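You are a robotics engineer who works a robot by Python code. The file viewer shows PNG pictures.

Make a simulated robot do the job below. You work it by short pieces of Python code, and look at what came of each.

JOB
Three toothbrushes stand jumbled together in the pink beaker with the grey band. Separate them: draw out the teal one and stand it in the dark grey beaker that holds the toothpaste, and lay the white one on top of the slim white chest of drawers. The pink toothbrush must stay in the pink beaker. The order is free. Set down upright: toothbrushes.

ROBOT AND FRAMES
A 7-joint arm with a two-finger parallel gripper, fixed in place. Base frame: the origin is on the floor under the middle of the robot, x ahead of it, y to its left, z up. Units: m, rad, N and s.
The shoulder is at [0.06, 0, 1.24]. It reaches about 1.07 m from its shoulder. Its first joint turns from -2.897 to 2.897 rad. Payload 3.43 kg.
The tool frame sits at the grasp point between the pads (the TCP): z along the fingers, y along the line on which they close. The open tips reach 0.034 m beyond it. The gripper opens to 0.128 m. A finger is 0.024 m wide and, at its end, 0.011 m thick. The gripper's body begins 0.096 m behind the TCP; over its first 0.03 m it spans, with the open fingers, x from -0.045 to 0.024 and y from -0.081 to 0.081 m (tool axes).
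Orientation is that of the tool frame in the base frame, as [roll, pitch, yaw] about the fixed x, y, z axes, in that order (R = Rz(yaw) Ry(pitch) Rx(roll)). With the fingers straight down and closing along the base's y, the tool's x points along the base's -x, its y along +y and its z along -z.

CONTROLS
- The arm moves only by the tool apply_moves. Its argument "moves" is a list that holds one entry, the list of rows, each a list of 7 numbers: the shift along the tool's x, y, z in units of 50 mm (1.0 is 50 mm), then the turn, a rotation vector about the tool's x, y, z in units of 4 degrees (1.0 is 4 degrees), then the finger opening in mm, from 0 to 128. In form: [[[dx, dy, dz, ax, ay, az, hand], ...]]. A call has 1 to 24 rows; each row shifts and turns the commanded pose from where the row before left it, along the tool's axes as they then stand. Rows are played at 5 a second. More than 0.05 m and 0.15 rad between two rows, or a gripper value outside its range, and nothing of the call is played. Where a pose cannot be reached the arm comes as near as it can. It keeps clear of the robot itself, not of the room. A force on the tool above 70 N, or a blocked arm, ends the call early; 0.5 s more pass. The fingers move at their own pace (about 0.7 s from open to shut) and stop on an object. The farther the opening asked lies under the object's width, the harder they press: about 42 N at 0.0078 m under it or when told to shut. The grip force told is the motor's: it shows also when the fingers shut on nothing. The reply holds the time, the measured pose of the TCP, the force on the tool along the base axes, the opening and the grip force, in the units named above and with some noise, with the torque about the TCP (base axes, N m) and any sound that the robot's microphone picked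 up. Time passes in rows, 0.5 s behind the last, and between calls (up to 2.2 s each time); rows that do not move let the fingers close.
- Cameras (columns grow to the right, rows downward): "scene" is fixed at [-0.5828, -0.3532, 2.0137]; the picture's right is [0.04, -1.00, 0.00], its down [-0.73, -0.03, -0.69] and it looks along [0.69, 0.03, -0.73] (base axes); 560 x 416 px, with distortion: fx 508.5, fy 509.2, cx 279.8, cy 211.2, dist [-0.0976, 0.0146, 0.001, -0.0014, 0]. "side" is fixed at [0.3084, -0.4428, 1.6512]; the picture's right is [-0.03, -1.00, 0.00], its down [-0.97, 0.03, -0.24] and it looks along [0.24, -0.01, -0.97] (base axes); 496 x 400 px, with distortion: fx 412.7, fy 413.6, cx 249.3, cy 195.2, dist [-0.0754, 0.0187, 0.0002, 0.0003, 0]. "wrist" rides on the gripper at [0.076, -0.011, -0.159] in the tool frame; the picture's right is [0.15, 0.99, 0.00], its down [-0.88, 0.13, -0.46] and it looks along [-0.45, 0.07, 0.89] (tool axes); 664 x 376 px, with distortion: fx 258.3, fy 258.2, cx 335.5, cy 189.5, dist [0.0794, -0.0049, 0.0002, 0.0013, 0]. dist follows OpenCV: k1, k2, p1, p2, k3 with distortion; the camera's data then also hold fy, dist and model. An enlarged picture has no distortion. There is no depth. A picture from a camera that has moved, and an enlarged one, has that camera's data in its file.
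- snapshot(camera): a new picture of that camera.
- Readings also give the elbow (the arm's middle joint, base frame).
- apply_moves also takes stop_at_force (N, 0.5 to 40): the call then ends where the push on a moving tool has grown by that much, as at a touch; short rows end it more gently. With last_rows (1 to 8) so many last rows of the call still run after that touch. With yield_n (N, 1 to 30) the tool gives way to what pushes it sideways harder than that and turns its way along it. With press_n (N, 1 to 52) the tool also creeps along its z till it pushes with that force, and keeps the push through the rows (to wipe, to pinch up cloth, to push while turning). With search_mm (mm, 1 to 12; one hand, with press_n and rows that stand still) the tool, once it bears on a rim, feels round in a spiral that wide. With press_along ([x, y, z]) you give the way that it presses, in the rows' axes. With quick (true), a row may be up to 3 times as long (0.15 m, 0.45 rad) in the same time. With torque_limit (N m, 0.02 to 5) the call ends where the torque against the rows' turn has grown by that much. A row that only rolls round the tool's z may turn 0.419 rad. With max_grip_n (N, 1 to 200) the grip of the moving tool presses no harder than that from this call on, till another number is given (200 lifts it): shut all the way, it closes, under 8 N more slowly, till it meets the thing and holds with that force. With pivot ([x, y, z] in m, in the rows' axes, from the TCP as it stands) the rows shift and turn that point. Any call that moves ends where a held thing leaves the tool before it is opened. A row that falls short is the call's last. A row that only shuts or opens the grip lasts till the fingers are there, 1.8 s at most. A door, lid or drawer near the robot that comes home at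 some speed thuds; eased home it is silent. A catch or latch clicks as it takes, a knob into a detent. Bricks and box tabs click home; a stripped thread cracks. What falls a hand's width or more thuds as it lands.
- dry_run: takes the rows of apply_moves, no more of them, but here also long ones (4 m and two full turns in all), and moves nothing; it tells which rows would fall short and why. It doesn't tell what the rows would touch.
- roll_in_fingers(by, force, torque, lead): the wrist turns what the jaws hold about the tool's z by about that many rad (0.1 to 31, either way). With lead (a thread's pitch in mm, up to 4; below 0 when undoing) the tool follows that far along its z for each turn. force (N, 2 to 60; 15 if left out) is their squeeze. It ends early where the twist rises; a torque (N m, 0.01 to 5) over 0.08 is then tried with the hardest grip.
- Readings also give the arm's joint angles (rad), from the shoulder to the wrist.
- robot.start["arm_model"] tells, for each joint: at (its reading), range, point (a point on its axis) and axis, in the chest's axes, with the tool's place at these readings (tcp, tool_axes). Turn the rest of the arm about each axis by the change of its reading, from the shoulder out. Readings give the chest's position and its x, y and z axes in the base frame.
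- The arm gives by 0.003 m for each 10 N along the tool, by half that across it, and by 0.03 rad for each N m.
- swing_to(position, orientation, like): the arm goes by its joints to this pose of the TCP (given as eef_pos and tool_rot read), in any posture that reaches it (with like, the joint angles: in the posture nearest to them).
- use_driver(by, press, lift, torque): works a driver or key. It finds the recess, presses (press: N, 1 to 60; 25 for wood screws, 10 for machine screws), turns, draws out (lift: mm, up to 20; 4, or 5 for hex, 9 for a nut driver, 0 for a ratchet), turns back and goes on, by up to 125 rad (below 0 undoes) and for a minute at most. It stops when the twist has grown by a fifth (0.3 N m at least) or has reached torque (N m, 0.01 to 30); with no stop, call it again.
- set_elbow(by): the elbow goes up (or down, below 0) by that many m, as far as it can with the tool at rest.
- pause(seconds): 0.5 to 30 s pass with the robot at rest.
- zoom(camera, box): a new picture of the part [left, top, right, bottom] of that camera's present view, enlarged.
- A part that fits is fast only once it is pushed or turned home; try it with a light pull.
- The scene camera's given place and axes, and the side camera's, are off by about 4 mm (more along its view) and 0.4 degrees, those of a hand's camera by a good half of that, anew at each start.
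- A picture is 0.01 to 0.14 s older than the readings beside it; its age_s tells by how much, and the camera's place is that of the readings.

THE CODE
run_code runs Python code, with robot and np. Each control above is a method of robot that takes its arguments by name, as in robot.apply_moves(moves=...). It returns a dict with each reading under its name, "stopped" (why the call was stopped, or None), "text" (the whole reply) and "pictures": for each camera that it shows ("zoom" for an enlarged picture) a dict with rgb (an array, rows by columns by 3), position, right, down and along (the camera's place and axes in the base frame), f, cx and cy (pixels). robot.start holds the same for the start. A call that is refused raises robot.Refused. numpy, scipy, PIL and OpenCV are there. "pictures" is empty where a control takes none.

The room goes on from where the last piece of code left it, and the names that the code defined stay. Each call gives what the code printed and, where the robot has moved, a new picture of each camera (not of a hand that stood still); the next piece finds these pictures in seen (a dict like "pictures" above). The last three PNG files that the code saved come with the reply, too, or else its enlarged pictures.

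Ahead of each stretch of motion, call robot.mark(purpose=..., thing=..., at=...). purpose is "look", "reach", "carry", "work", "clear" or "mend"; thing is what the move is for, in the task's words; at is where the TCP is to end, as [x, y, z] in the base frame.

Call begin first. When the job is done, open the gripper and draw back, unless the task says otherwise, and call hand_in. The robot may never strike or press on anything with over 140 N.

Request:
begin()

```text
The code runs in /workdir/runs/start0.
clock: 0.0
eef_pos: [0.6434, -0.0096, 1.0121]
tool_rot: [3.141, 0.0, 3.141]
contact_force: [0.3, 0.5, 0.7]
moment: [-0.04, -0.02, 0.02]
gripper_width: 0.128
grip_force: 0.0
joint angles: [0.834, 1.573, -1.518, 1.768, -1.559, 1.621, -2.206]
elbow: [0.3845, -0.2921, 1.2421]
chest position: [0.06, 0.0004, 1.2399]
chest axes: [[1.0, -0.0002, 0.0001], [0.0002, 1.0, 0.0], [-0.0001, 0.0, 1.0]]
at 0 s; pictures: scene, wrist, side
```

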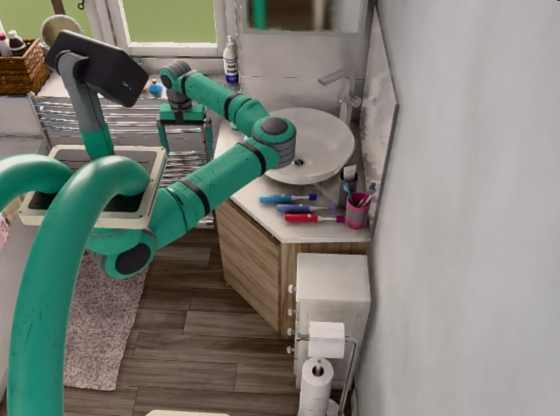

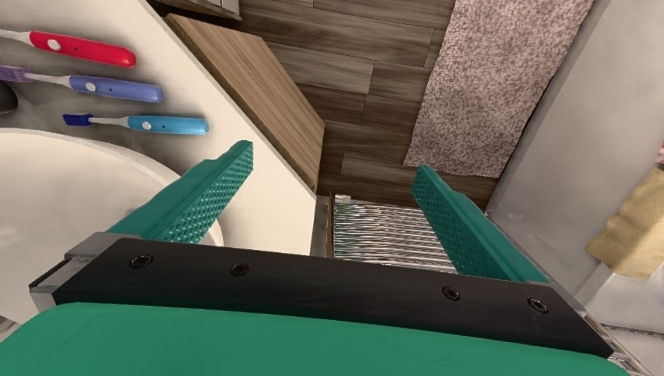

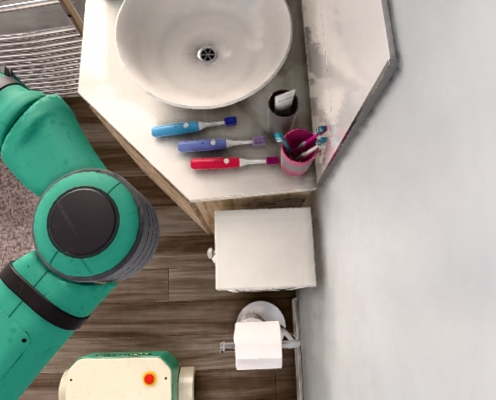

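```python
from PIL import Image
print({k:v for k,v in robot.start.items() if k not in('pictures',)})
z1=robot.zoom(camera="side",box=[255,80,345,185])
z2=robot.zoom(camera="scene",box=[325,160,395,240])
for n,z in (('z1',z1),('z2',z2)):
    p=z['pictures']['zoom']; print({k:(v if k!='rgb' else v.shape) for k,v in p.items()})
    Image.fromarray(p['rgb']).save(n+'.png')
```

```text
{'stopped': None, 'text': 'clock: 0.0\neef_pos: [0.6434, -0.0096, 1.0121]\ntool_rot: [3.141, 0.0, 3.141]\ncontact_force: [0.3, 0.5, 0.7]\nmoment: [-0.04, -0.02, 0.02]\ngripper_width: 0.128\ngrip_force: 0.0\njoint angles: [0.834, 1.573, -1.518, 1.768, -1.559, 1.621, -2.206]\nelbow: [0.3845, -0.2921, 1.2421]\nchest position: [0.06, 0.0004, 1.2399]\nchest axes: [[1.0, -0.0002, 0.0001], [0.0002, 1.0, 0.0], [-0.0001, 0.0, 1.0]]', 'clock': 0.0, 'eef_pos': [0.6434, -0.0096, 1.0121], 'tool_rot': [3.141, 0.0, 3.141], 'contact_force': [0.3, 0.5, 0.7], 'moment': [-0.04, -0.02, 0.02], 'gripper_width': 0.128, 'grip_force': 0.0, 'joint angles': [0.834, 1.573, -1.518, 1.768, -1.559, 1.621, -2.206], 'elbow': [0.3845, -0.2921, 1.2421], 'chest position': [0.06, 0.0004, 1.2399], 'chest axes': [[1.0, -0.0002, 0.0001], [0.0002, 1.0, 0.0], [-0.0001, 0.0, 1.0]], 'arm_model': {'at': [0.83392, 1.57184, -1.51826, 1.76889, -1.55945, 1.62193, -2.2061], 'range': [[-2.86234, 2.86234], [-1.46608, 2.16421], [-2.56563, 2.56563], [0.03491, 2.56563], [-2.86234, 2.86234], [-2.00713, 2.00713], [-3.00197, 3.00197]], 'point': [[0.0001, 0.0001, 0.1002], [0.0001, 0.0001, 0.0002], [0.0877, -0.0965, 0.0003], [0.3221, -0.2946, 0.0027], [0.4278, -0.2195, 0.0095], [0.5832, -0.0089, 0.0229], [0.5832, -0.0089, -0.0471]], 'axis': [[-0.0001, 0.0, -1.0], [-0.7406, -0.672, 0.0001], [0.672, -0.7406, 0.0011], [-0.0395, -0.0344, 0.9986], [0.5928,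 0.8037, 0.0511], [-0.8048, 0.5936, 0.0], [0.0, 0.0, -1.0]], 'slides': [False, False, False, False, False, False, False], 'tcp': [0.5832, -0.0089, -0.2281], 'tool_axes': [[-1.0, 0.0002, 0.0], [0.0002, 1.0, 0.0], [0.0, 0.0, -1.0]]}}
{'position': array([ 0.3084, -0.4428,  1.6512]), 'right': array([-0.0338, -0.9994,  0.    ]), 'down': array([-0.9702,  0.0328, -0.2402]), 'along': array([ 0.2401, -0.0081, -0.9707]), 'f': 1536.9, 'cx': 57.4, 'cy': 432.1, 'age_s': 0.069, 'rgb': (394, 496, 3)}
{'position': array([-0.5828, -0.3532,  2.0137]), 'right': array([ 0.0391, -0.9992,  0.    ]), 'down': array([-0.7259, -0.0284, -0.6872]), 'along': array([ 0.6867,  0.0269, -0.7265]), 'f': 2616.7, 'cx': -135.1, 'cy': 264.9, 'age_s': 0.08, 'rgb': (414, 560, 3)}
at 0 s; pictures: z1.png, z2.png
```

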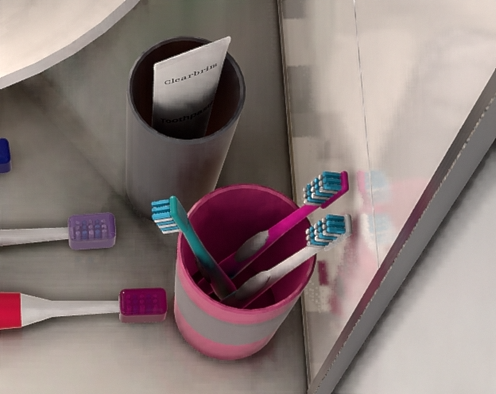

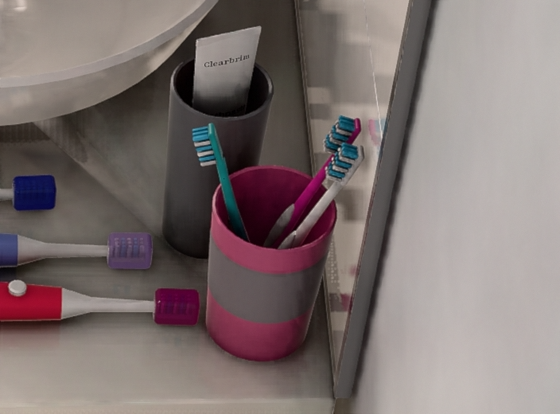

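```python
import cv2
def Z(cam,box,name,scale=2):
    p=robot.zoom(camera=cam,box=box)['pictures']['zoom']
    im=Image.fromarray(p['rgb']); im=im.resize((im.width*scale,im.height*scale),Image.LANCZOS); im.save(name+'.png')
    q=dict(p); q['f']=p['f']*scale; q['cx']=(p['cx']+.5)*scale-.5; q['cy']=(p['cy']+.5)*scale-.5; q['rgb']=np.array(im)
    return q
A=Z('side',[268,115,338,180],'A')
B=Z('scene',[335,175,385,232],'B')
print(A['rgb'].shape,B['rgb'].shape,A['f'],B['f'])
```

```text
(788, 992, 3) (828, 1120, 3) 4976.8 7350.2
at 0 s; pictures: A.png, B.png
```

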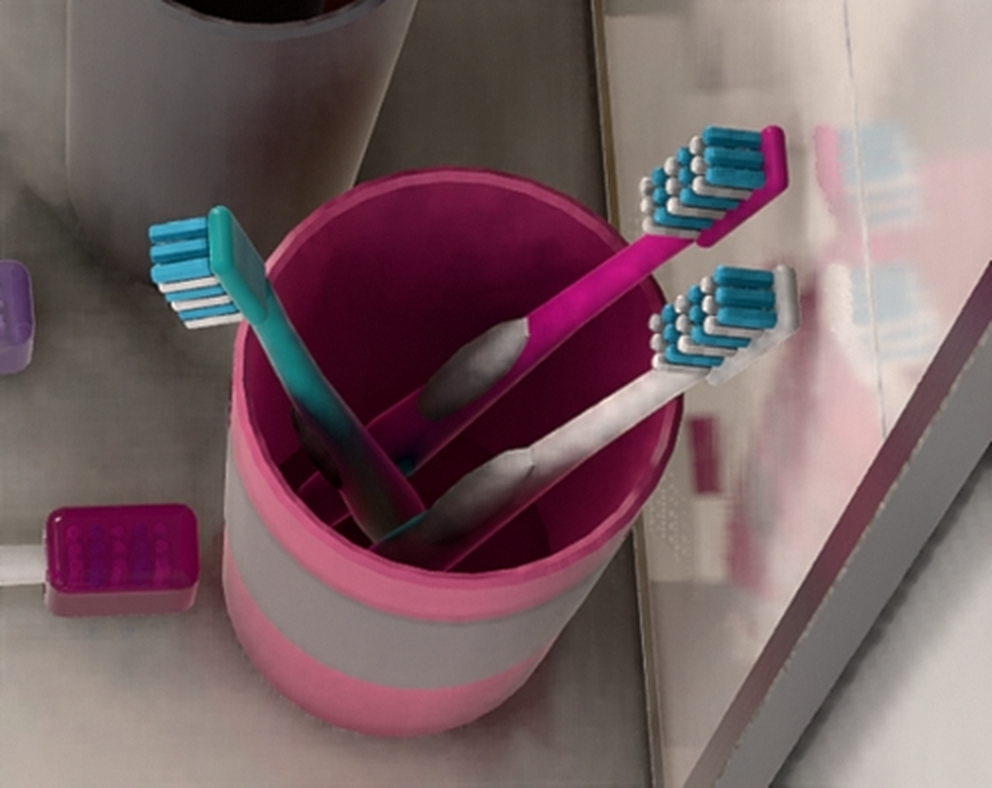

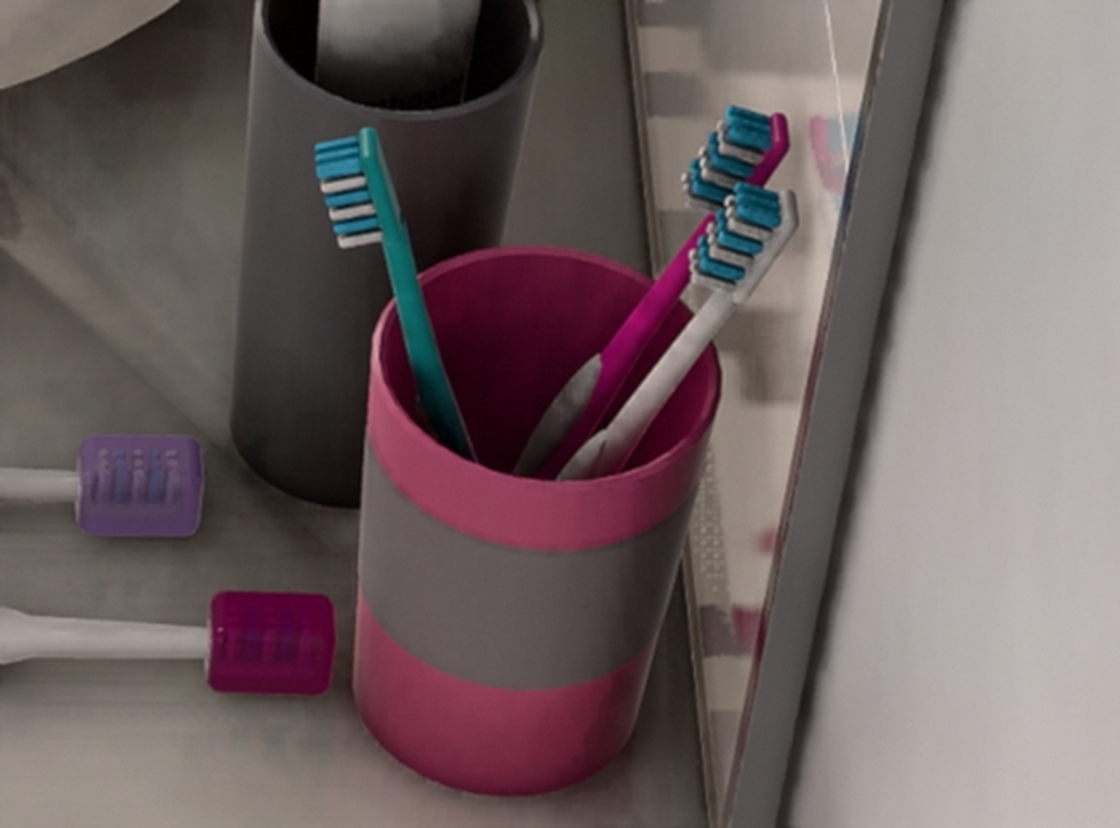

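```python
def ray(p,u,v):
    if 'dist' in p and p.get('dist') is not None:
        K=np.array([[p['f'],0,p['cx']],[0,p.get('fy',p['f']),p['cy']],[0,0,1]])
        x,y=cv2.undistortPoints(np.array([[[u,v]]],float),K,np.array(p['dist'],float))[0,0]
    else: x,y=(u-p['cx'])/p['f'],(v-p['cy'])/p['f']
    d=np.array(p['along'])+x*np.array(p['right'])+y*np.array(p['down'])
    return np.array(p['position'],float),d/np.linalg.norm(d)
def tri(*obs):
    M=np.zeros((3,3));b=np.zeros(3);rs=[ray(*o) for o in obs]
    for o,d in rs:
        P=np.eye(3)-np.outer(d,d);M+=P;b+=P@o
    X=np.linalg.solve(M,b)
    return X.round(4),[round(float(np.linalg.norm(np.cross(X-o,d))),4) for o,d in rs]
def onz(p,u,v,z):
    o,d=ray(p,u,v);return (o+d*(z-o[2])/d[2]).round(4)
def proj(p,X):
    X=np.atleast_2d(X)-np.array(p['position']);z=X@np.array(p['along']);x=X@np.array(p['right'])/z;y=X@np.array(p['down'])/z
    if 'dist' in p and p.get('dist') is not None:
        k1,k2,p1,p2,k3=p['dist'];r=x*x+y*y;s=1+k1*r+k2*r*r+k3*r**3
        x,y=x*s+2*p1*x*y+p2*(r+2*x*x),y*s+p1*(r+2*y*y)+2*p2*x*y
    return np.c_[p['cx']+p['f']*x,p['cy']+p.get('fy',p['f'])*y]
print('teal tip',tri((A,220,238),(B,369,148)))
print('teal head base',tri((A,260,308),(B,397,240)))
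print('pink tip',tri((A,775,158),(B,780,130)))
print('white tip',tri((A,787,297),(B,789,208)))
print('white head base',tri((A,700,368),(B,735,290)))
print('white grey top',tri((A,530,461),(B,605,436)))
print('pink grey top',tri((A,527,330),(B,601,360)))
C=Z('side',[180,130,350,310],'C')
D=Z('scene',[270,200,400,345],'D')
E=Z('side',[250,70,320,135],'E')
F=Z('scene',[325,150,375,205],'F')
```

```text
teal tip (array([ 0.6272, -0.5212,  0.8671]), [0.0044, 0.0044])
teal head base (array([ 0.6247, -0.5299,  0.8407]), [0.0044, 0.0044])
pink tip (array([ 0.6409, -0.6161,  0.8623]), [0.0037, 0.0037])
white tip (array([ 0.6158, -0.6161,  0.8621]), [0.0036, 0.0036])
white head base (array([ 0.6119, -0.6057,  0.8396]), [0.0045, 0.0045])
white grey top (array([ 0.6133, -0.5826,  0.79  ]), [0.0042, 0.0042])
pink grey top (array([ 0.6392, -0.5838,  0.7889]), [0.0041, 0.0041])
at 0 s; pictures: D.png, E.png, F.png
```

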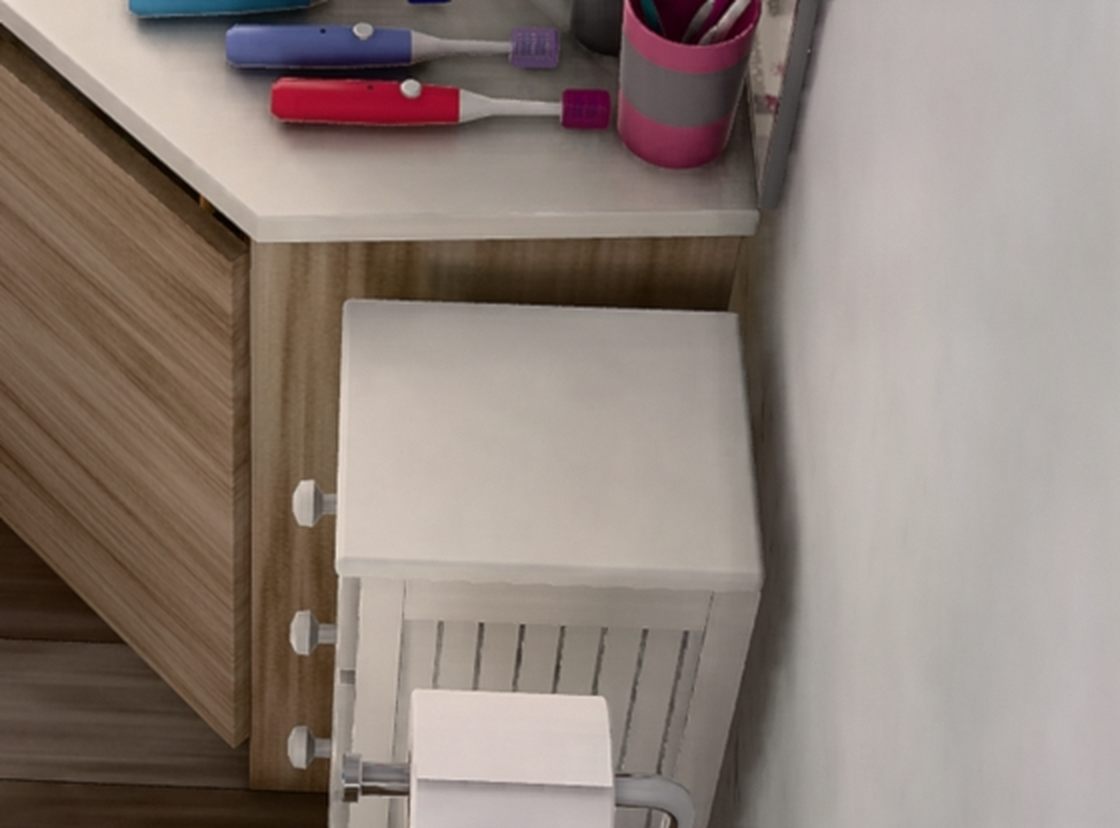

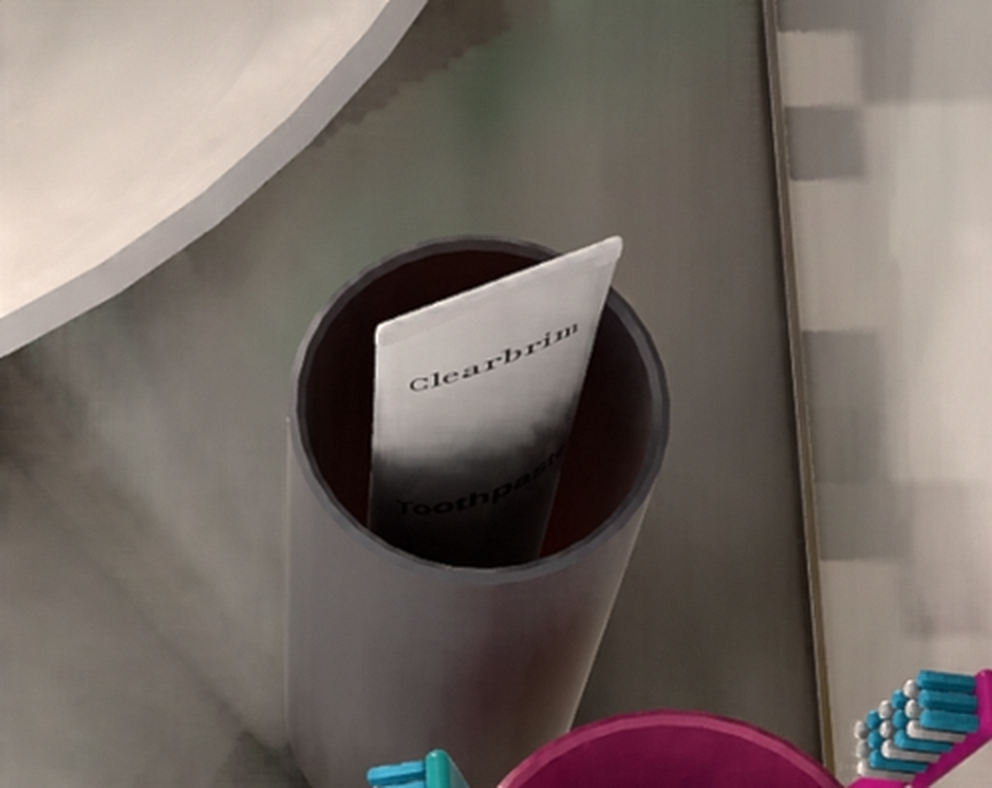

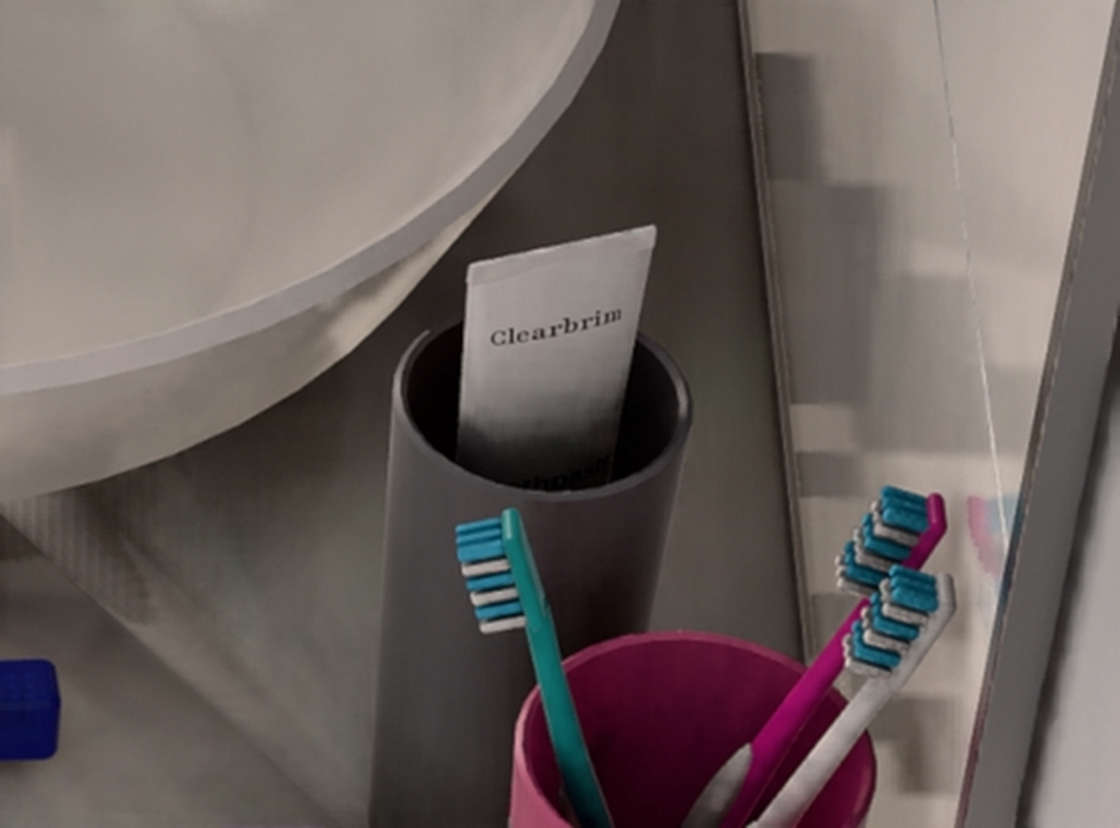

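View /workdir/runs/start0/C.png

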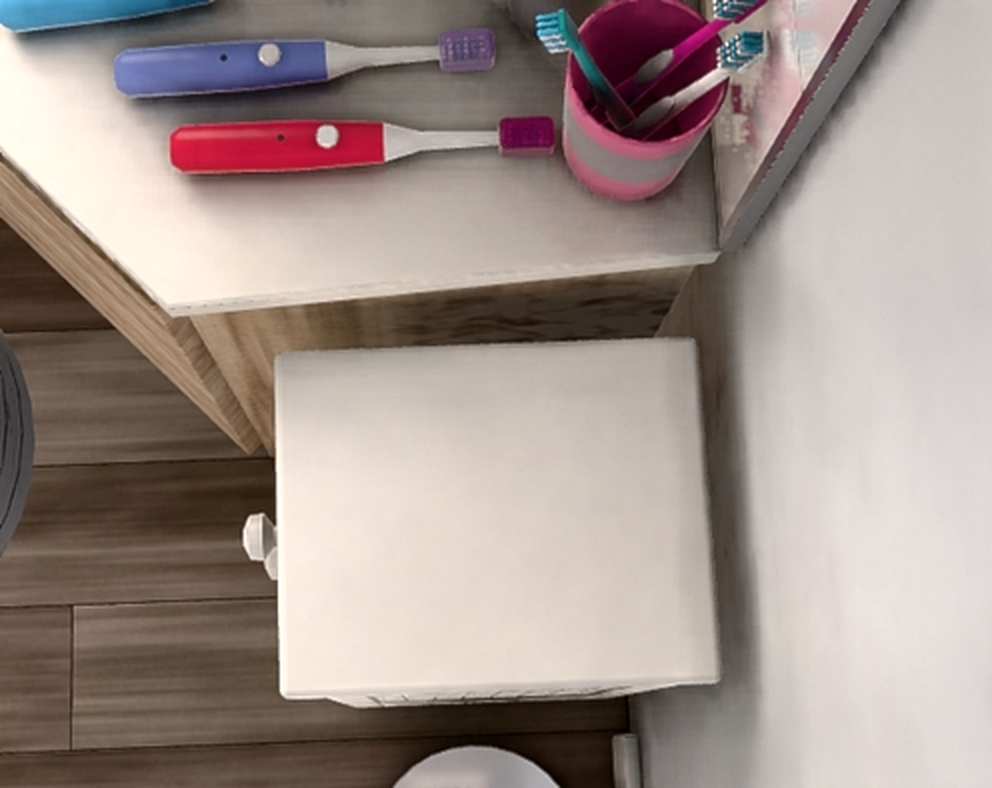

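```python
print('chest FL',tri((C,277,354),(D,345,300)))
print('chest FR',tri((C,695,338),(D,738,313)))
print('chest NL',tri((C,281,694),(D,337,559)))
print('chest NR',tri((C,719,679),(D,763,572)))
print('counter L',tri((C,171,305),(D,258,216)))
print('counter R',tri((C,718,250),(D,757,210)))
print('paste L',tri((E,378,325),(F,469,265)))
print('paste R',tri((E,621,237),(F,656,226)))
print('red btn',tri((C,327,135),(D,411,87)))
print('purple btn',tri((C,270,53),(D,364,29)))
print({k:v for k,v in robot.start['pictures']['wrist'].items() if k!='rgb'})
G=Z('wrist',[0,10,230,150],'G')
H=Z('side',[140,100,290,185],'H')
I=Z('scene',[250,180,355,240],'I')
```

```text
chest FL (array([ 0.5198, -0.3678,  0.6411]), [0.004, 0.004])
chest FR (array([ 0.523 , -0.6086,  0.6345]), [0.0032, 0.0032])
chest NL (array([ 0.3295, -0.3668,  0.6449]), [0.0031, 0.0031])
chest NR (array([ 0.3298, -0.6065,  0.6444]), [0.0029, 0.0029])
counter L (array([ 0.5371, -0.3143,  0.6975]), [0.0035, 0.0035])
counter R (array([ 0.5617, -0.6166,  0.6864]), [0.0032, 0.0032])
paste L (array([ 0.711 , -0.5153,  0.8692]), [0.0047, 0.0047])
paste R (array([ 0.7277, -0.5587,  0.8672]), [0.0046, 0.0046])
red btn (array([ 0.623 , -0.4039,  0.7228]), [0.0048, 0.0048])
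purple btn (array([ 0.6707, -0.3741,  0.7241]), [0.0053, 0.0053])
{'position': array([ 0.566 , -0.0201,  1.171 ]), 'right': array([-1.458e-01,  9.893e-01, -8.000e-04]), 'down': array([0.8805, 0.1301, 0.4558]), 'along': array([ 0.451 ,  0.0657, -0.8901]), 'f': 258.3, 'cx': 335.5, 'cy': 189.5, 'fy': 258.2, 'dist': array([ 0.0794, -0.0049,  0.0002,  0.0013,  0.    ]), 'model': 'radial', 'age_s': 0.029}
at 0 s; pictures: G.png, H.png, I.png
```

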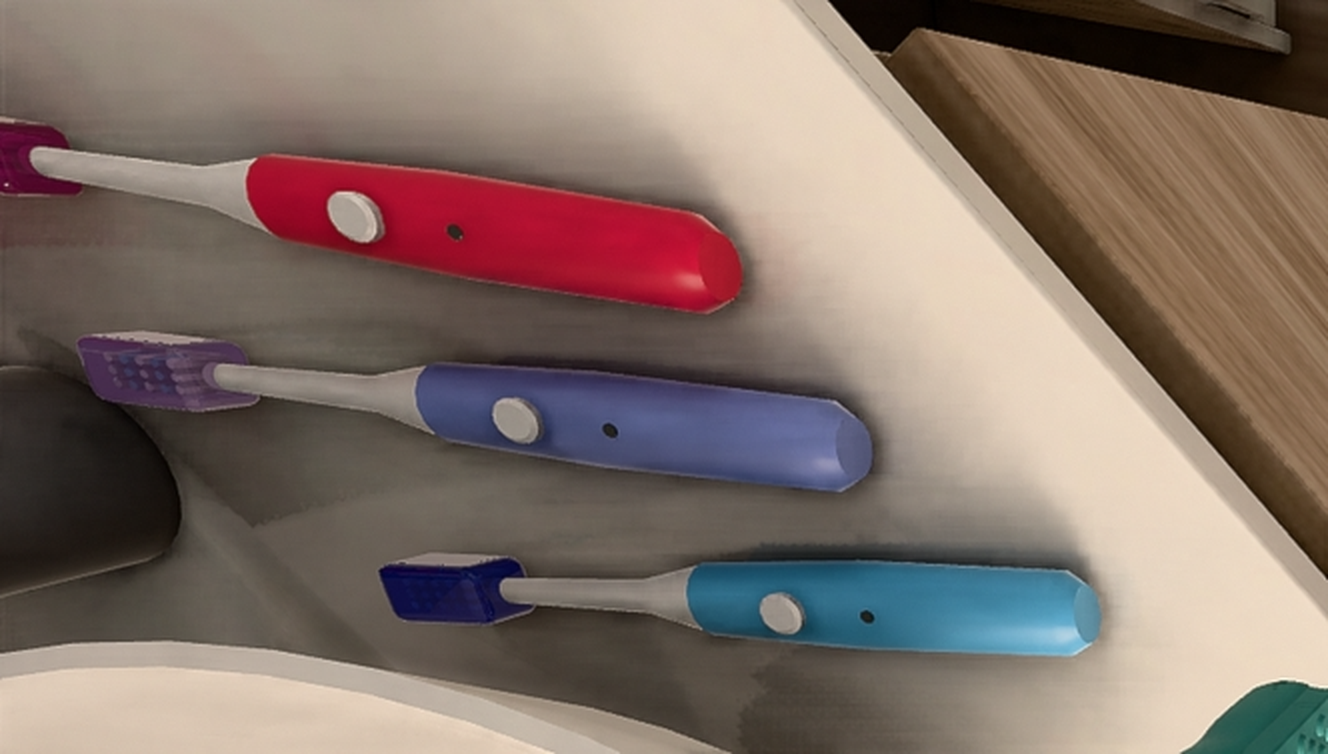

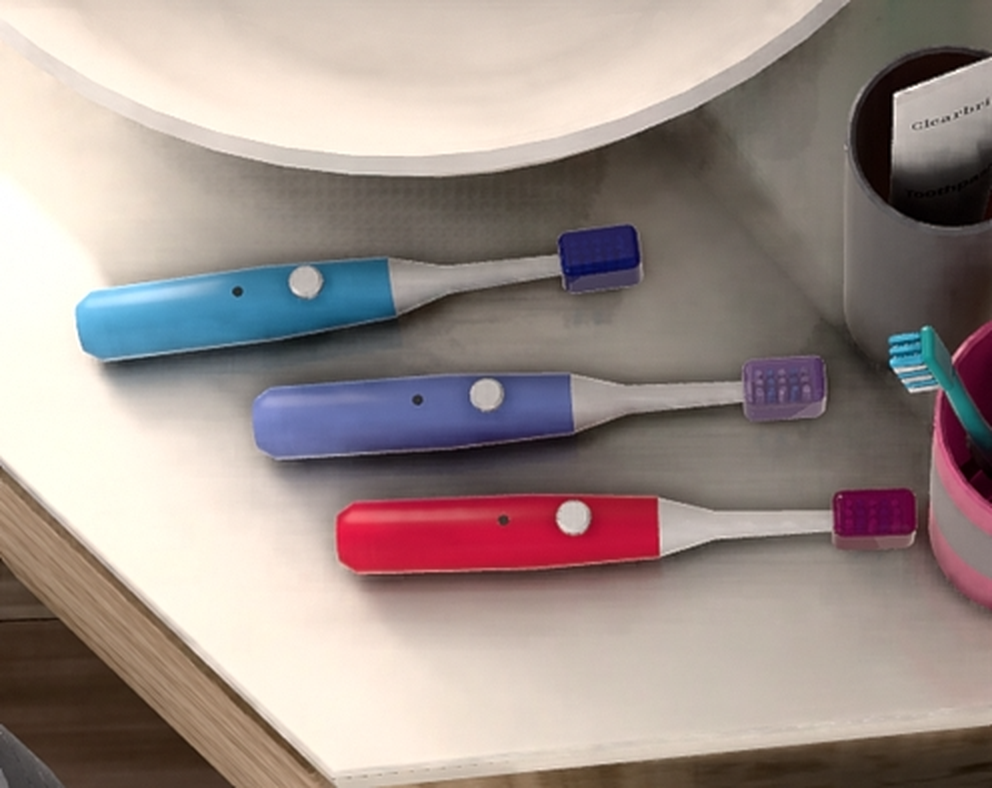

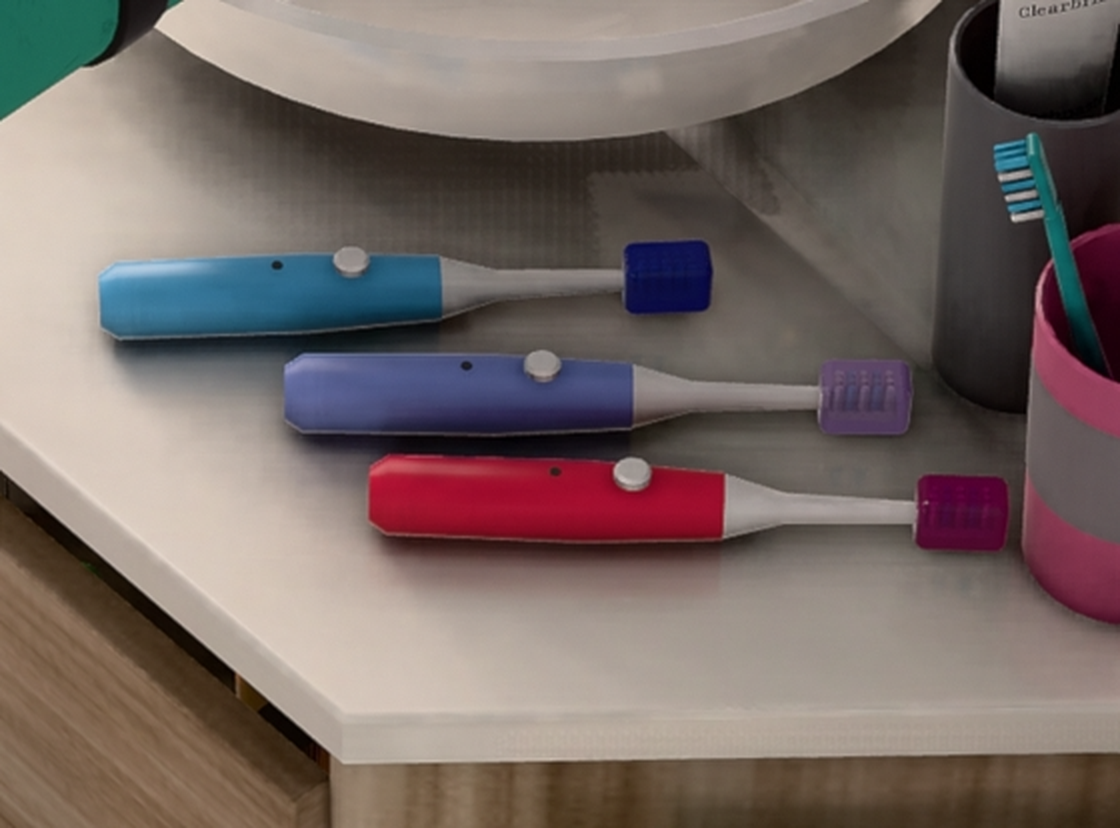

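```python
for n,g,h,i in [('red dot',(456,232),(503,520),(555,471)),('pur dot',(611,430),(417,399.5),(466,366)),('blue dot',(867,617),(237,291.5),(276.5,265))]:
    print(n,tri((G,*g),(H,*h),(I,*i)),tri((G,*g),(H,*h)),tri((G,*g),(I,*i)),tri((H,*h),(I,*i)))
J=Z('side',[240,0,450,210],'J')
K=Z('scene',[280,0,440,250],'K')
L=Z('scene',[0,0,560,416],'L')
```

```text
red dot (array([ 0.6201, -0.3799,  0.7294]), [0.0036, 0.0057, 0.0054]) (array([ 0.6197, -0.3752,  0.7387]), [0.0016, 0.0016]) (array([ 0.6215, -0.3849,  0.7248]), [0.0024, 0.0024]) (array([ 0.6226, -0.3786,  0.7223]), [0.005, 0.005])
pur dot (array([ 0.6673, -0.3497,  0.7289]), [0.0038, 0.006, 0.0058]) (array([ 0.6662, -0.345 ,  0.739 ]), [0.0017, 0.0017]) (array([ 0.6697, -0.355 ,  0.7232]), [0.0026, 0.0026]) (array([ 0.6696, -0.3483,  0.7223]), [0.0054, 0.0054])
blue dot (array([ 0.7124, -0.2844,  0.7286]), [0.004, 0.0062, 0.0061]) (array([ 0.7102, -0.2801,  0.7395]), [0.0021, 0.0021]) (array([ 0.7168, -0.2899,  0.7209]), [0.0024, 0.0024]) (array([ 0.7122, -0.2832,  0.7255]), [0.0058, 0.0058])
at 0 s; pictures: J.png, K.png, L.png
```

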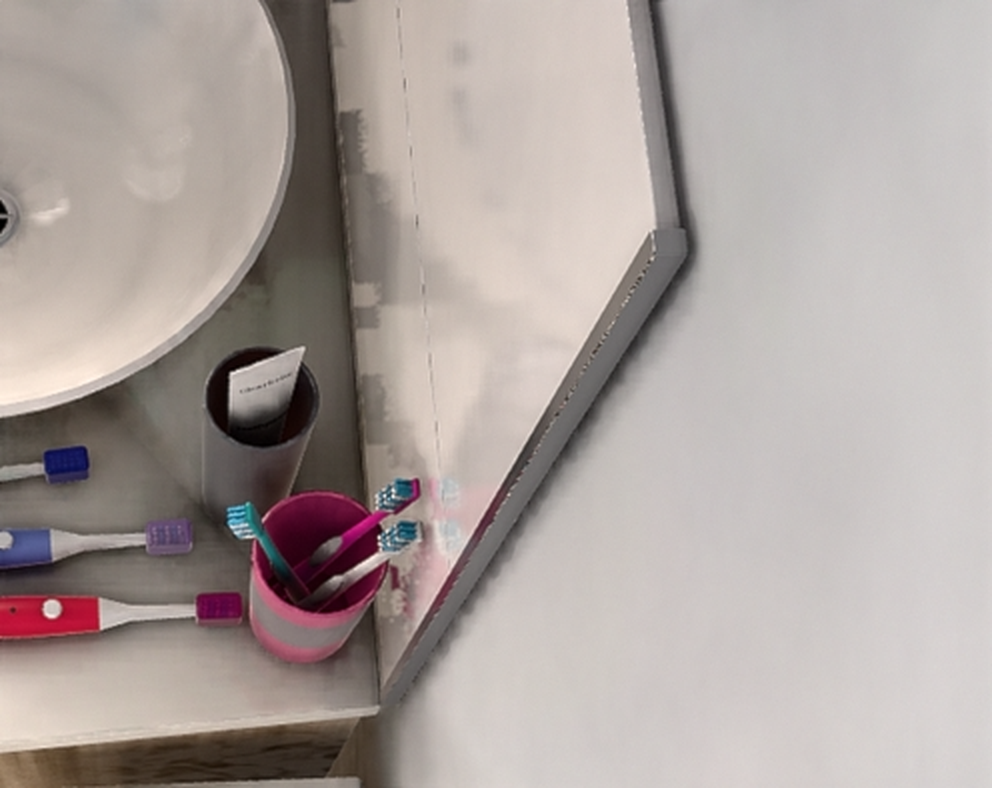

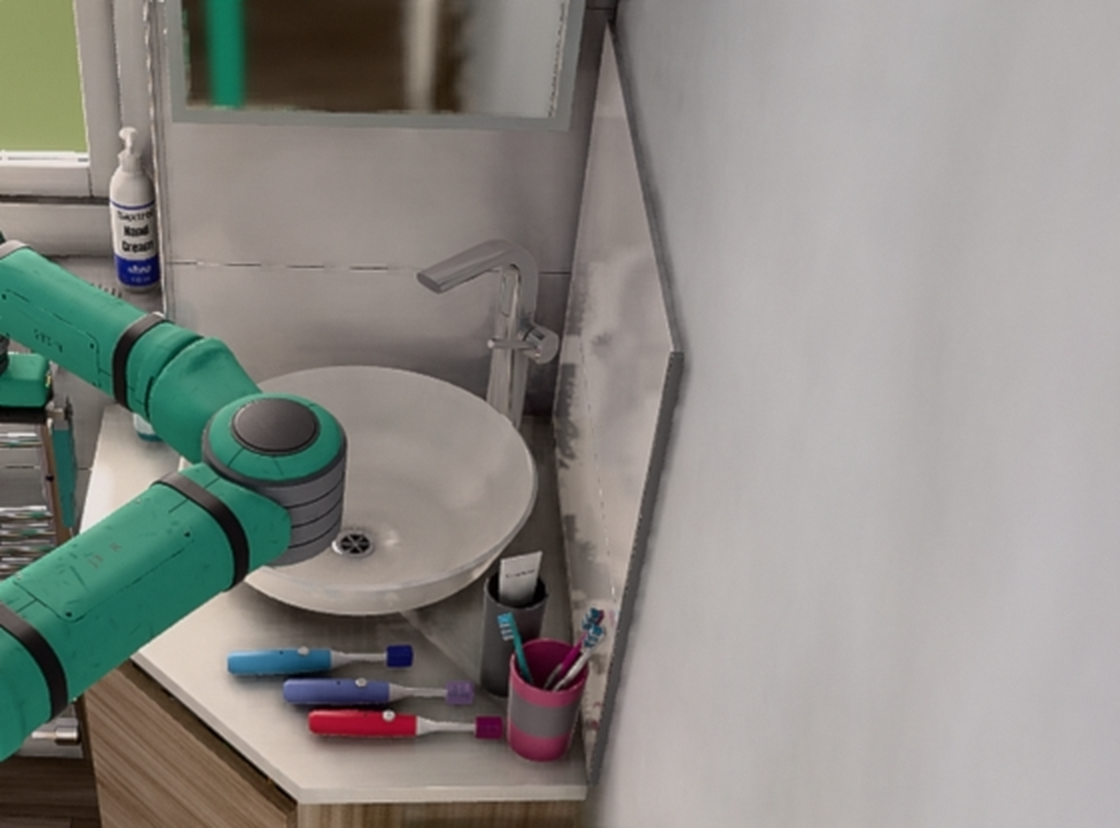

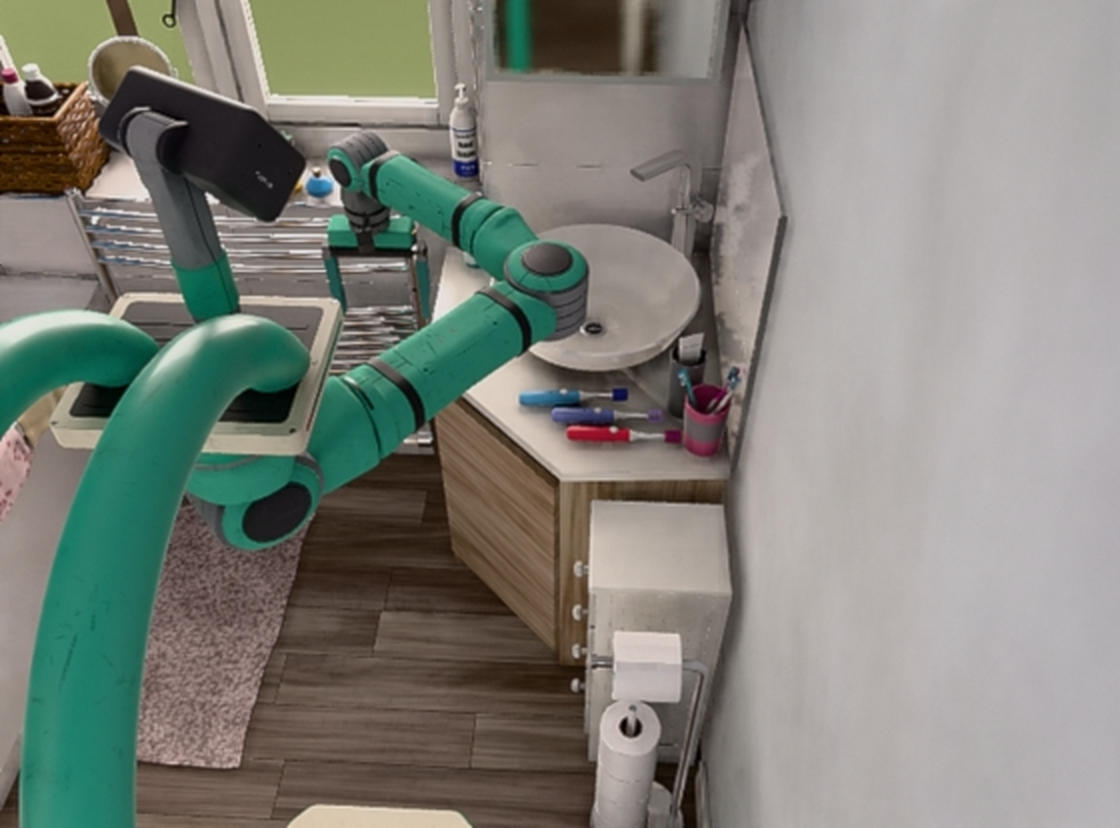

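```python
from scipy.spatial.transform import Rotation as Ro, Slerp
from scipy.optimize import least_squares
am=robot.start['arm_model']; CH=np.array(robot.start['chest position'])
def fk(q):
    R=np.eye(3);t=np.zeros(3);pts=[]
    for i in range(7):
        a=np.array(am['axis'][i]);a/=np.linalg.norm(a);p=np.array(am['point'][i])
        pts.append(R@p+t+CH)
        Ri=Ro.from_rotvec(a*(q[i]-am['at'][i])).as_matrix()
        t=R@(p-Ri@p)+t;R=R@Ri
    return R@np.array(am['tcp'])+t+CH,R@np.array(am['tool_axes']).T,np.array(pts)
rng=np.array(am['range'])
def ik(p,R,q0):
    q0=np.clip(np.array(q0,float),rng[:,0]+1e-3,rng[:,1]-1e-3)
    def f(q):
        pp,RR,_=fk(q);return np.r_[(pp-p)*100,Ro.from_matrix(RR@R.T).as_rotvec()*30,(q-q0)*.1]
    s=least_squares(f,q0,bounds=(rng[:,0],rng[:,1]));return s.x,np.abs(s.fun[:6]).max()
for p_,n in ((A,'side'),(C,'side'),(E,'side'),(H,'side'),(J,'side'),(B,'scene'),(D,'scene'),(F,'scene'),(I,'scene'),(K,'scene'),(L,'scene'),(G,'wrist')): p_['cam']=n
OBS={
'red dot':[(G,456,232),(H,503,520),(I,555,471)],
'pur dot':[(G,611,430),(H,417,399.5),(I,466,366)],
'blue dot':[(G,867,617),(H,237,291.5),(I,276.5,265)],
'chFL':[(C,277,354),(D,345,300)],'chFR':[(C,695,338),(D,738,313)],'chNL':[(C,281,694),(D,337,559)],'chNR':[(C,719,679),(D,763,572)],
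'pasteL':[(E,378,325),(F,469,265)],'pasteR':[(E,621,237),(F,656,226)],
'tealtip':[(A,220,238),(B,369,148)],'pinktip':[(A,775,158),(B,780,130)],'whitetip':[(A,787,297),(B,789,208)],
'panel top':[(J,654,231),(K,670,351)],'cntL':[(H,333,773),(I,343,714)],'cntR':[(C,718,250),(D,757,210)]}
CORR={'scene':np.zeros(6),'side':np.zeros(6),'wrist':np.zeros(6)}
def cor(p,c=None):
    c=(c or CORR)[p['cam']];M=np.c_[p['right'],p['down'],p['along']];q=dict(p)
    q['position']=np.array(p['position'])+M@c[:3];M=M@Ro.from_rotvec(c[3:]).as_matrix()
    q['right'],q['down'],q['along']=M.T;return q
def ba(KN=[]):
    names=list(OBS);X0=np.array([tri(*OBS[n])[0] for n in names])
    sg=np.r_[[.003,.003,.005],[.005]*3,[.003,.003,.005],[.005]*3,[.0018,.0018,.003],[.003]*3]
    def f(x):
        c={'scene':x[:6],'side':x[6:12],'wrist':x[12:18]};r=[x[:18]/sg];cache={}
        def g(p,X,u,v,s):
            if id(p) not in cache: cache[id(p)]=cor(p,c)
            q=cache[id(p)];d=np.linalg.norm(X-q['position']);return (proj(q,X)[0]-[u,v])/q['f']*d/s
        for i,n in enumerate(names):
            for p,u,v in OBS[n]: r.append(g(p,x[18+3*i:21+3*i],u,v,.0007))
        for X,p,u,v in KN: r.append(g(p,np.array(X),u,v,.0008))
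        return np.concatenate(r)
    s=least_squares(f,np.r_[np.zeros(18),X0.ravel()],x_scale=.003)
    CORR.update({'scene':s.x[:6],'side':s.x[6:12],'wrist':s.x[12:18]})
    print('cost',s.cost,'maxres',np.abs(s.fun[18:]).max());print({k:v.round(4) for k,v in CORR.items()})
    P={n:s.x[18+3*i:21+3*i] for i,n in enumerate(names)}
    for n in P:print(n,P[n].round(4))
    return P
P=ba()
def T(*obs): return tri(*[(cor(p),u,v) for p,u,v in obs])
print('grey rim',T((E,481,409),(F,542,402)))
print('pink rim',T((A,458,371),(B,546,365)))
print('basin near',T((H,440,176),(I,540,58)))
M1=Z('scene',[150,60,225,175],'M1')
```

```text
cost 3.5204933274746812 maxres 0.6215663003791658
{'scene': array([-0.0001, -0.001 , -0.0004,  0.0048, -0.0033, -0.0032]), 'side': array([ 0.0003, -0.0004,  0.0002,  0.0016,  0.0016,  0.0053]), 'wrist': array([ 0.0001, -0.0005,  0.0003,  0.0006,  0.0003,  0.0001])}
red dot [ 0.621  -0.3772  0.7365]
pur dot [ 0.6679 -0.3472  0.7362]
blue dot [ 0.7127 -0.2823  0.736 ]
chFL [ 0.5201 -0.3664  0.6544]
chFR [ 0.5199 -0.6038  0.6552]
chNL [ 0.3321 -0.3653  0.656 ]
chNR [ 0.3306 -0.6022  0.6608]
pasteL [ 0.7023 -0.5117  0.8897]
pasteR [ 0.7168 -0.5539  0.8902]
tealtip [ 0.6212 -0.5176  0.8857]
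pinktip [ 0.6322 -0.6102  0.8846]
whitetip [ 0.6081 -0.6103  0.8836]
panel top [ 0.5613 -0.6106  1.2444]
cntL [ 0.5376 -0.3123  0.7094]
cntR [ 0.5571 -0.6114  0.7077]
grey rim (array([ 0.7095, -0.5331,  0.8427]), [0.0003, 0.0003])
pink rim (array([ 0.6218, -0.5647,  0.8185]), [0.0001, 0.0001])
basin near (array([ 0.7033, -0.3673,  0.8422]), [0.0007, 0.0007])
at 0 s; pictures: M1.png
```

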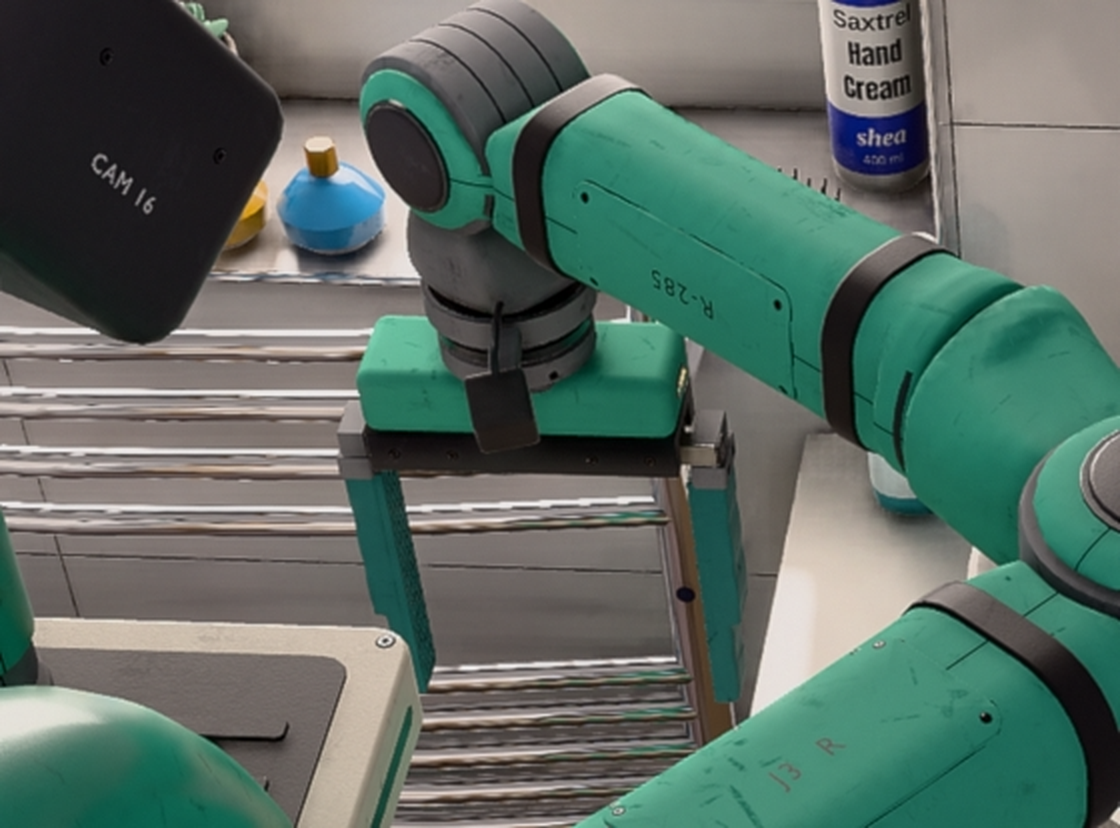

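```python
def Rt(t,yaw=0):
    t=np.radians(t);z=np.array([0,-np.sin(t),-np.cos(t)]);x=np.array([0,np.cos(t),-np.sin(t)])
    return Ro.from_euler('z',yaw,degrees=True).as_matrix()@np.c_[x,np.cross(z,x),z]
def pose(r): return np.array(r['eef_pos']),Ro.from_euler('xyz',r['tool_rot']).as_matrix()
CP,CR=pose(robot.start);CW=128.
def rows_of(poses):
    p,R=CP,CR;rows=[]
    for pp,RR,w in poses:
        rows.append([float(v) for v in np.r_[R.T@(pp-p)/.05,np.degrees(Ro.from_matrix(R.T@RR).as_rotvec())/4,w]]);p,R=pp,RR
    return rows
def ss(s): s=np.clip(s,0,1);return s*s*(3-2*s)
def bez(pts,s):
    pts=[np.array(p,float) for p in pts]
    while len(pts)>1: pts=[a*(1-s)+b*s for a,b in zip(pts,pts[1:])]
    return pts[0]
def path(pts,R1,w1,n,rs=(0,1),start=None):
    p0,R0,w0=start or (CP,CR,CW);rv=Ro.from_matrix(R0.T@R1).as_rotvec();out=[]
    for i in range(1,n+1):
        s=ss(i/n);sr=ss((i/n-rs[0])/(rs[1]-rs[0]))
        out.append((bez([p0]+list(pts),s),R0@Ro.from_rotvec(rv*sr).as_matrix(),w0+(w1-w0)*s))
    return out
def go(poses,**kw):
    global CP,CR,CW,last
    last=robot.apply_moves(moves=[rows_of(poses)],**kw);print(last['text'])
    CP,CR,CW=poses[-1]
    p,R=pose(last);print('err',(p-CP).round(4),Ro.from_matrix(R@CR.T).as_rotvec().round(4))
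    if last['stopped']: CP,CR=p,R
    return last
ps=path([[0.635,-0.36,1.06],[0.621,-0.487,0.968]],Rt(21),36,18)
q=np.array(am['at'])
for p,R,w in ps:
    q,e=ik(p,R,q)
print(q.round(2),e,fk(q)[2][3].round(3))
for p,R in [([0.621,-0.518,0.886],Rt(21)),([0.621,-0.49,1.04],Rt(15)),([0.69,-0.54,1.05],Rt(3,20)),([0.69,-0.54,0.9],Rt(3,20)),([0.607,-0.57,0.86],Rt(60)),([0.607,-0.55,1.0],Rt(60)),([0.39,-0.5,0.69],Rt(-5,-45))]:
    q,e=ik(np.array(p),R,q);print(q.round(2),round(e,3),fk(q)[2][3].round(3))
print(np.abs(np.array(rows_of(ps))).max(0))
print(robot.dry_run(moves=[rows_of(ps)])['text'])
```

```text
[ 1.25  1.55 -1.63  1.36 -1.94  1.55 -1.44] 3.3921656722134725e-06 [ 0.234 -0.4    1.228]
[ 1.23  1.45 -1.7   1.24 -2.01  1.43 -1.5 ] 0.0 [ 0.24  -0.393  1.183]
[ 1.25  1.62 -1.53  1.29 -1.8   1.63 -1.55] 0.0 [ 0.235 -0.399  1.262]
[ 0.88  1.63 -1.46  0.38 -1.69  1.62 -2.42] 0.003 [ 0.368 -0.308  1.268]
[ 0.83  1.45 -1.48  0.28 -1.72  1.44 -2.47] 0.001 [ 0.381 -0.291  1.191]
[ 1.22  1.28 -1.81  1.32 -2.83  1.56 -1.23] 0.001 [ 0.239 -0.374  1.107]
[ 1.26  1.44 -1.69  1.52 -2.7   1.74 -1.32] 0.0 [ 0.229 -0.398  1.179]
[ 1.77  0.87 -1.43  1.42 -2.2   1.55 -1.19] 0.0 [ 0.032 -0.336  0.963]
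[  0.4787182    0.82140567   0.29995614   0.34227413   0.3424764
   1.84369496 127.17969822]
every row is in reach
at 0 s; pictures: scene, wrist, side
```

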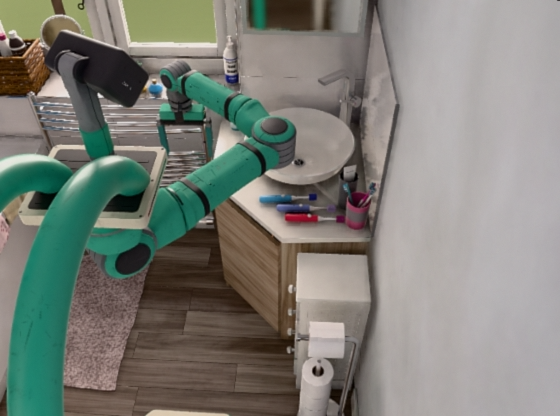

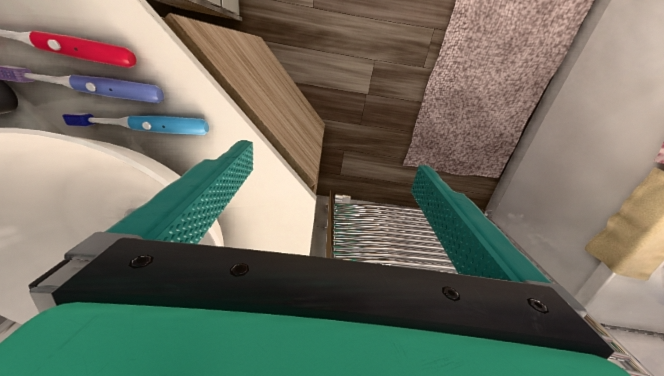

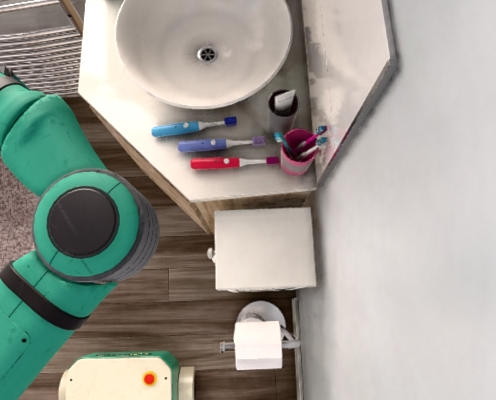

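```python
def Z(cam,box,name,scale=2,gamma=1,n=1):
    ims=[]
    for i in range(n):
        p=robot.zoom(camera=cam,box=box)['pictures']['zoom'];ims.append(p['rgb'].astype(float))
    a=(255*(np.mean(ims,0)/255)**gamma).astype(np.uint8)
    im=Image.fromarray(a); im=im.resize((im.width*scale,im.height*scale),Image.LANCZOS); im.save(name+'.png')
    q=dict(p); q['f']=p['f']*scale; q['cx']=(p['cx']+.5)*scale-.5; q['cy']=(p['cy']+.5)*scale-.5; q['rgb']=np.array(im);q['cam']=cam
    return q
def circ(c,r,n=60): a=np.linspace(0,2*np.pi,n);return np.array(c)+r*np.c_[np.cos(a),np.sin(a),0*a]
def draw(p,lines,name):
    im=p['rgb'].copy();q=cor(p)
    for l in lines: cv2.polylines(im,[(proj(q,np.array(l))*16).astype(np.int32)],False,(255,255,0),1,cv2.LINE_AA,4)
    Image.fromarray(im).save(name+'.png')
E2=Z('side',[250,80,330,180],'E2',gamma=.5,n=4)
F2=Z('scene',[325,160,385,232],'F2',gamma=.5,n=4)
ls=[circ([.7095,-.5331,.8427],.0345),circ([.7095,-.5331,.708],.0345),circ([.6218,-.5647,.8185],.0405),circ([.6218,-.5647,.708],.036)]
draw(E2,ls,'E2');draw(F2,ls,'F2')
```

```text
at 0 s; pictures: E2.png, F2.png
```

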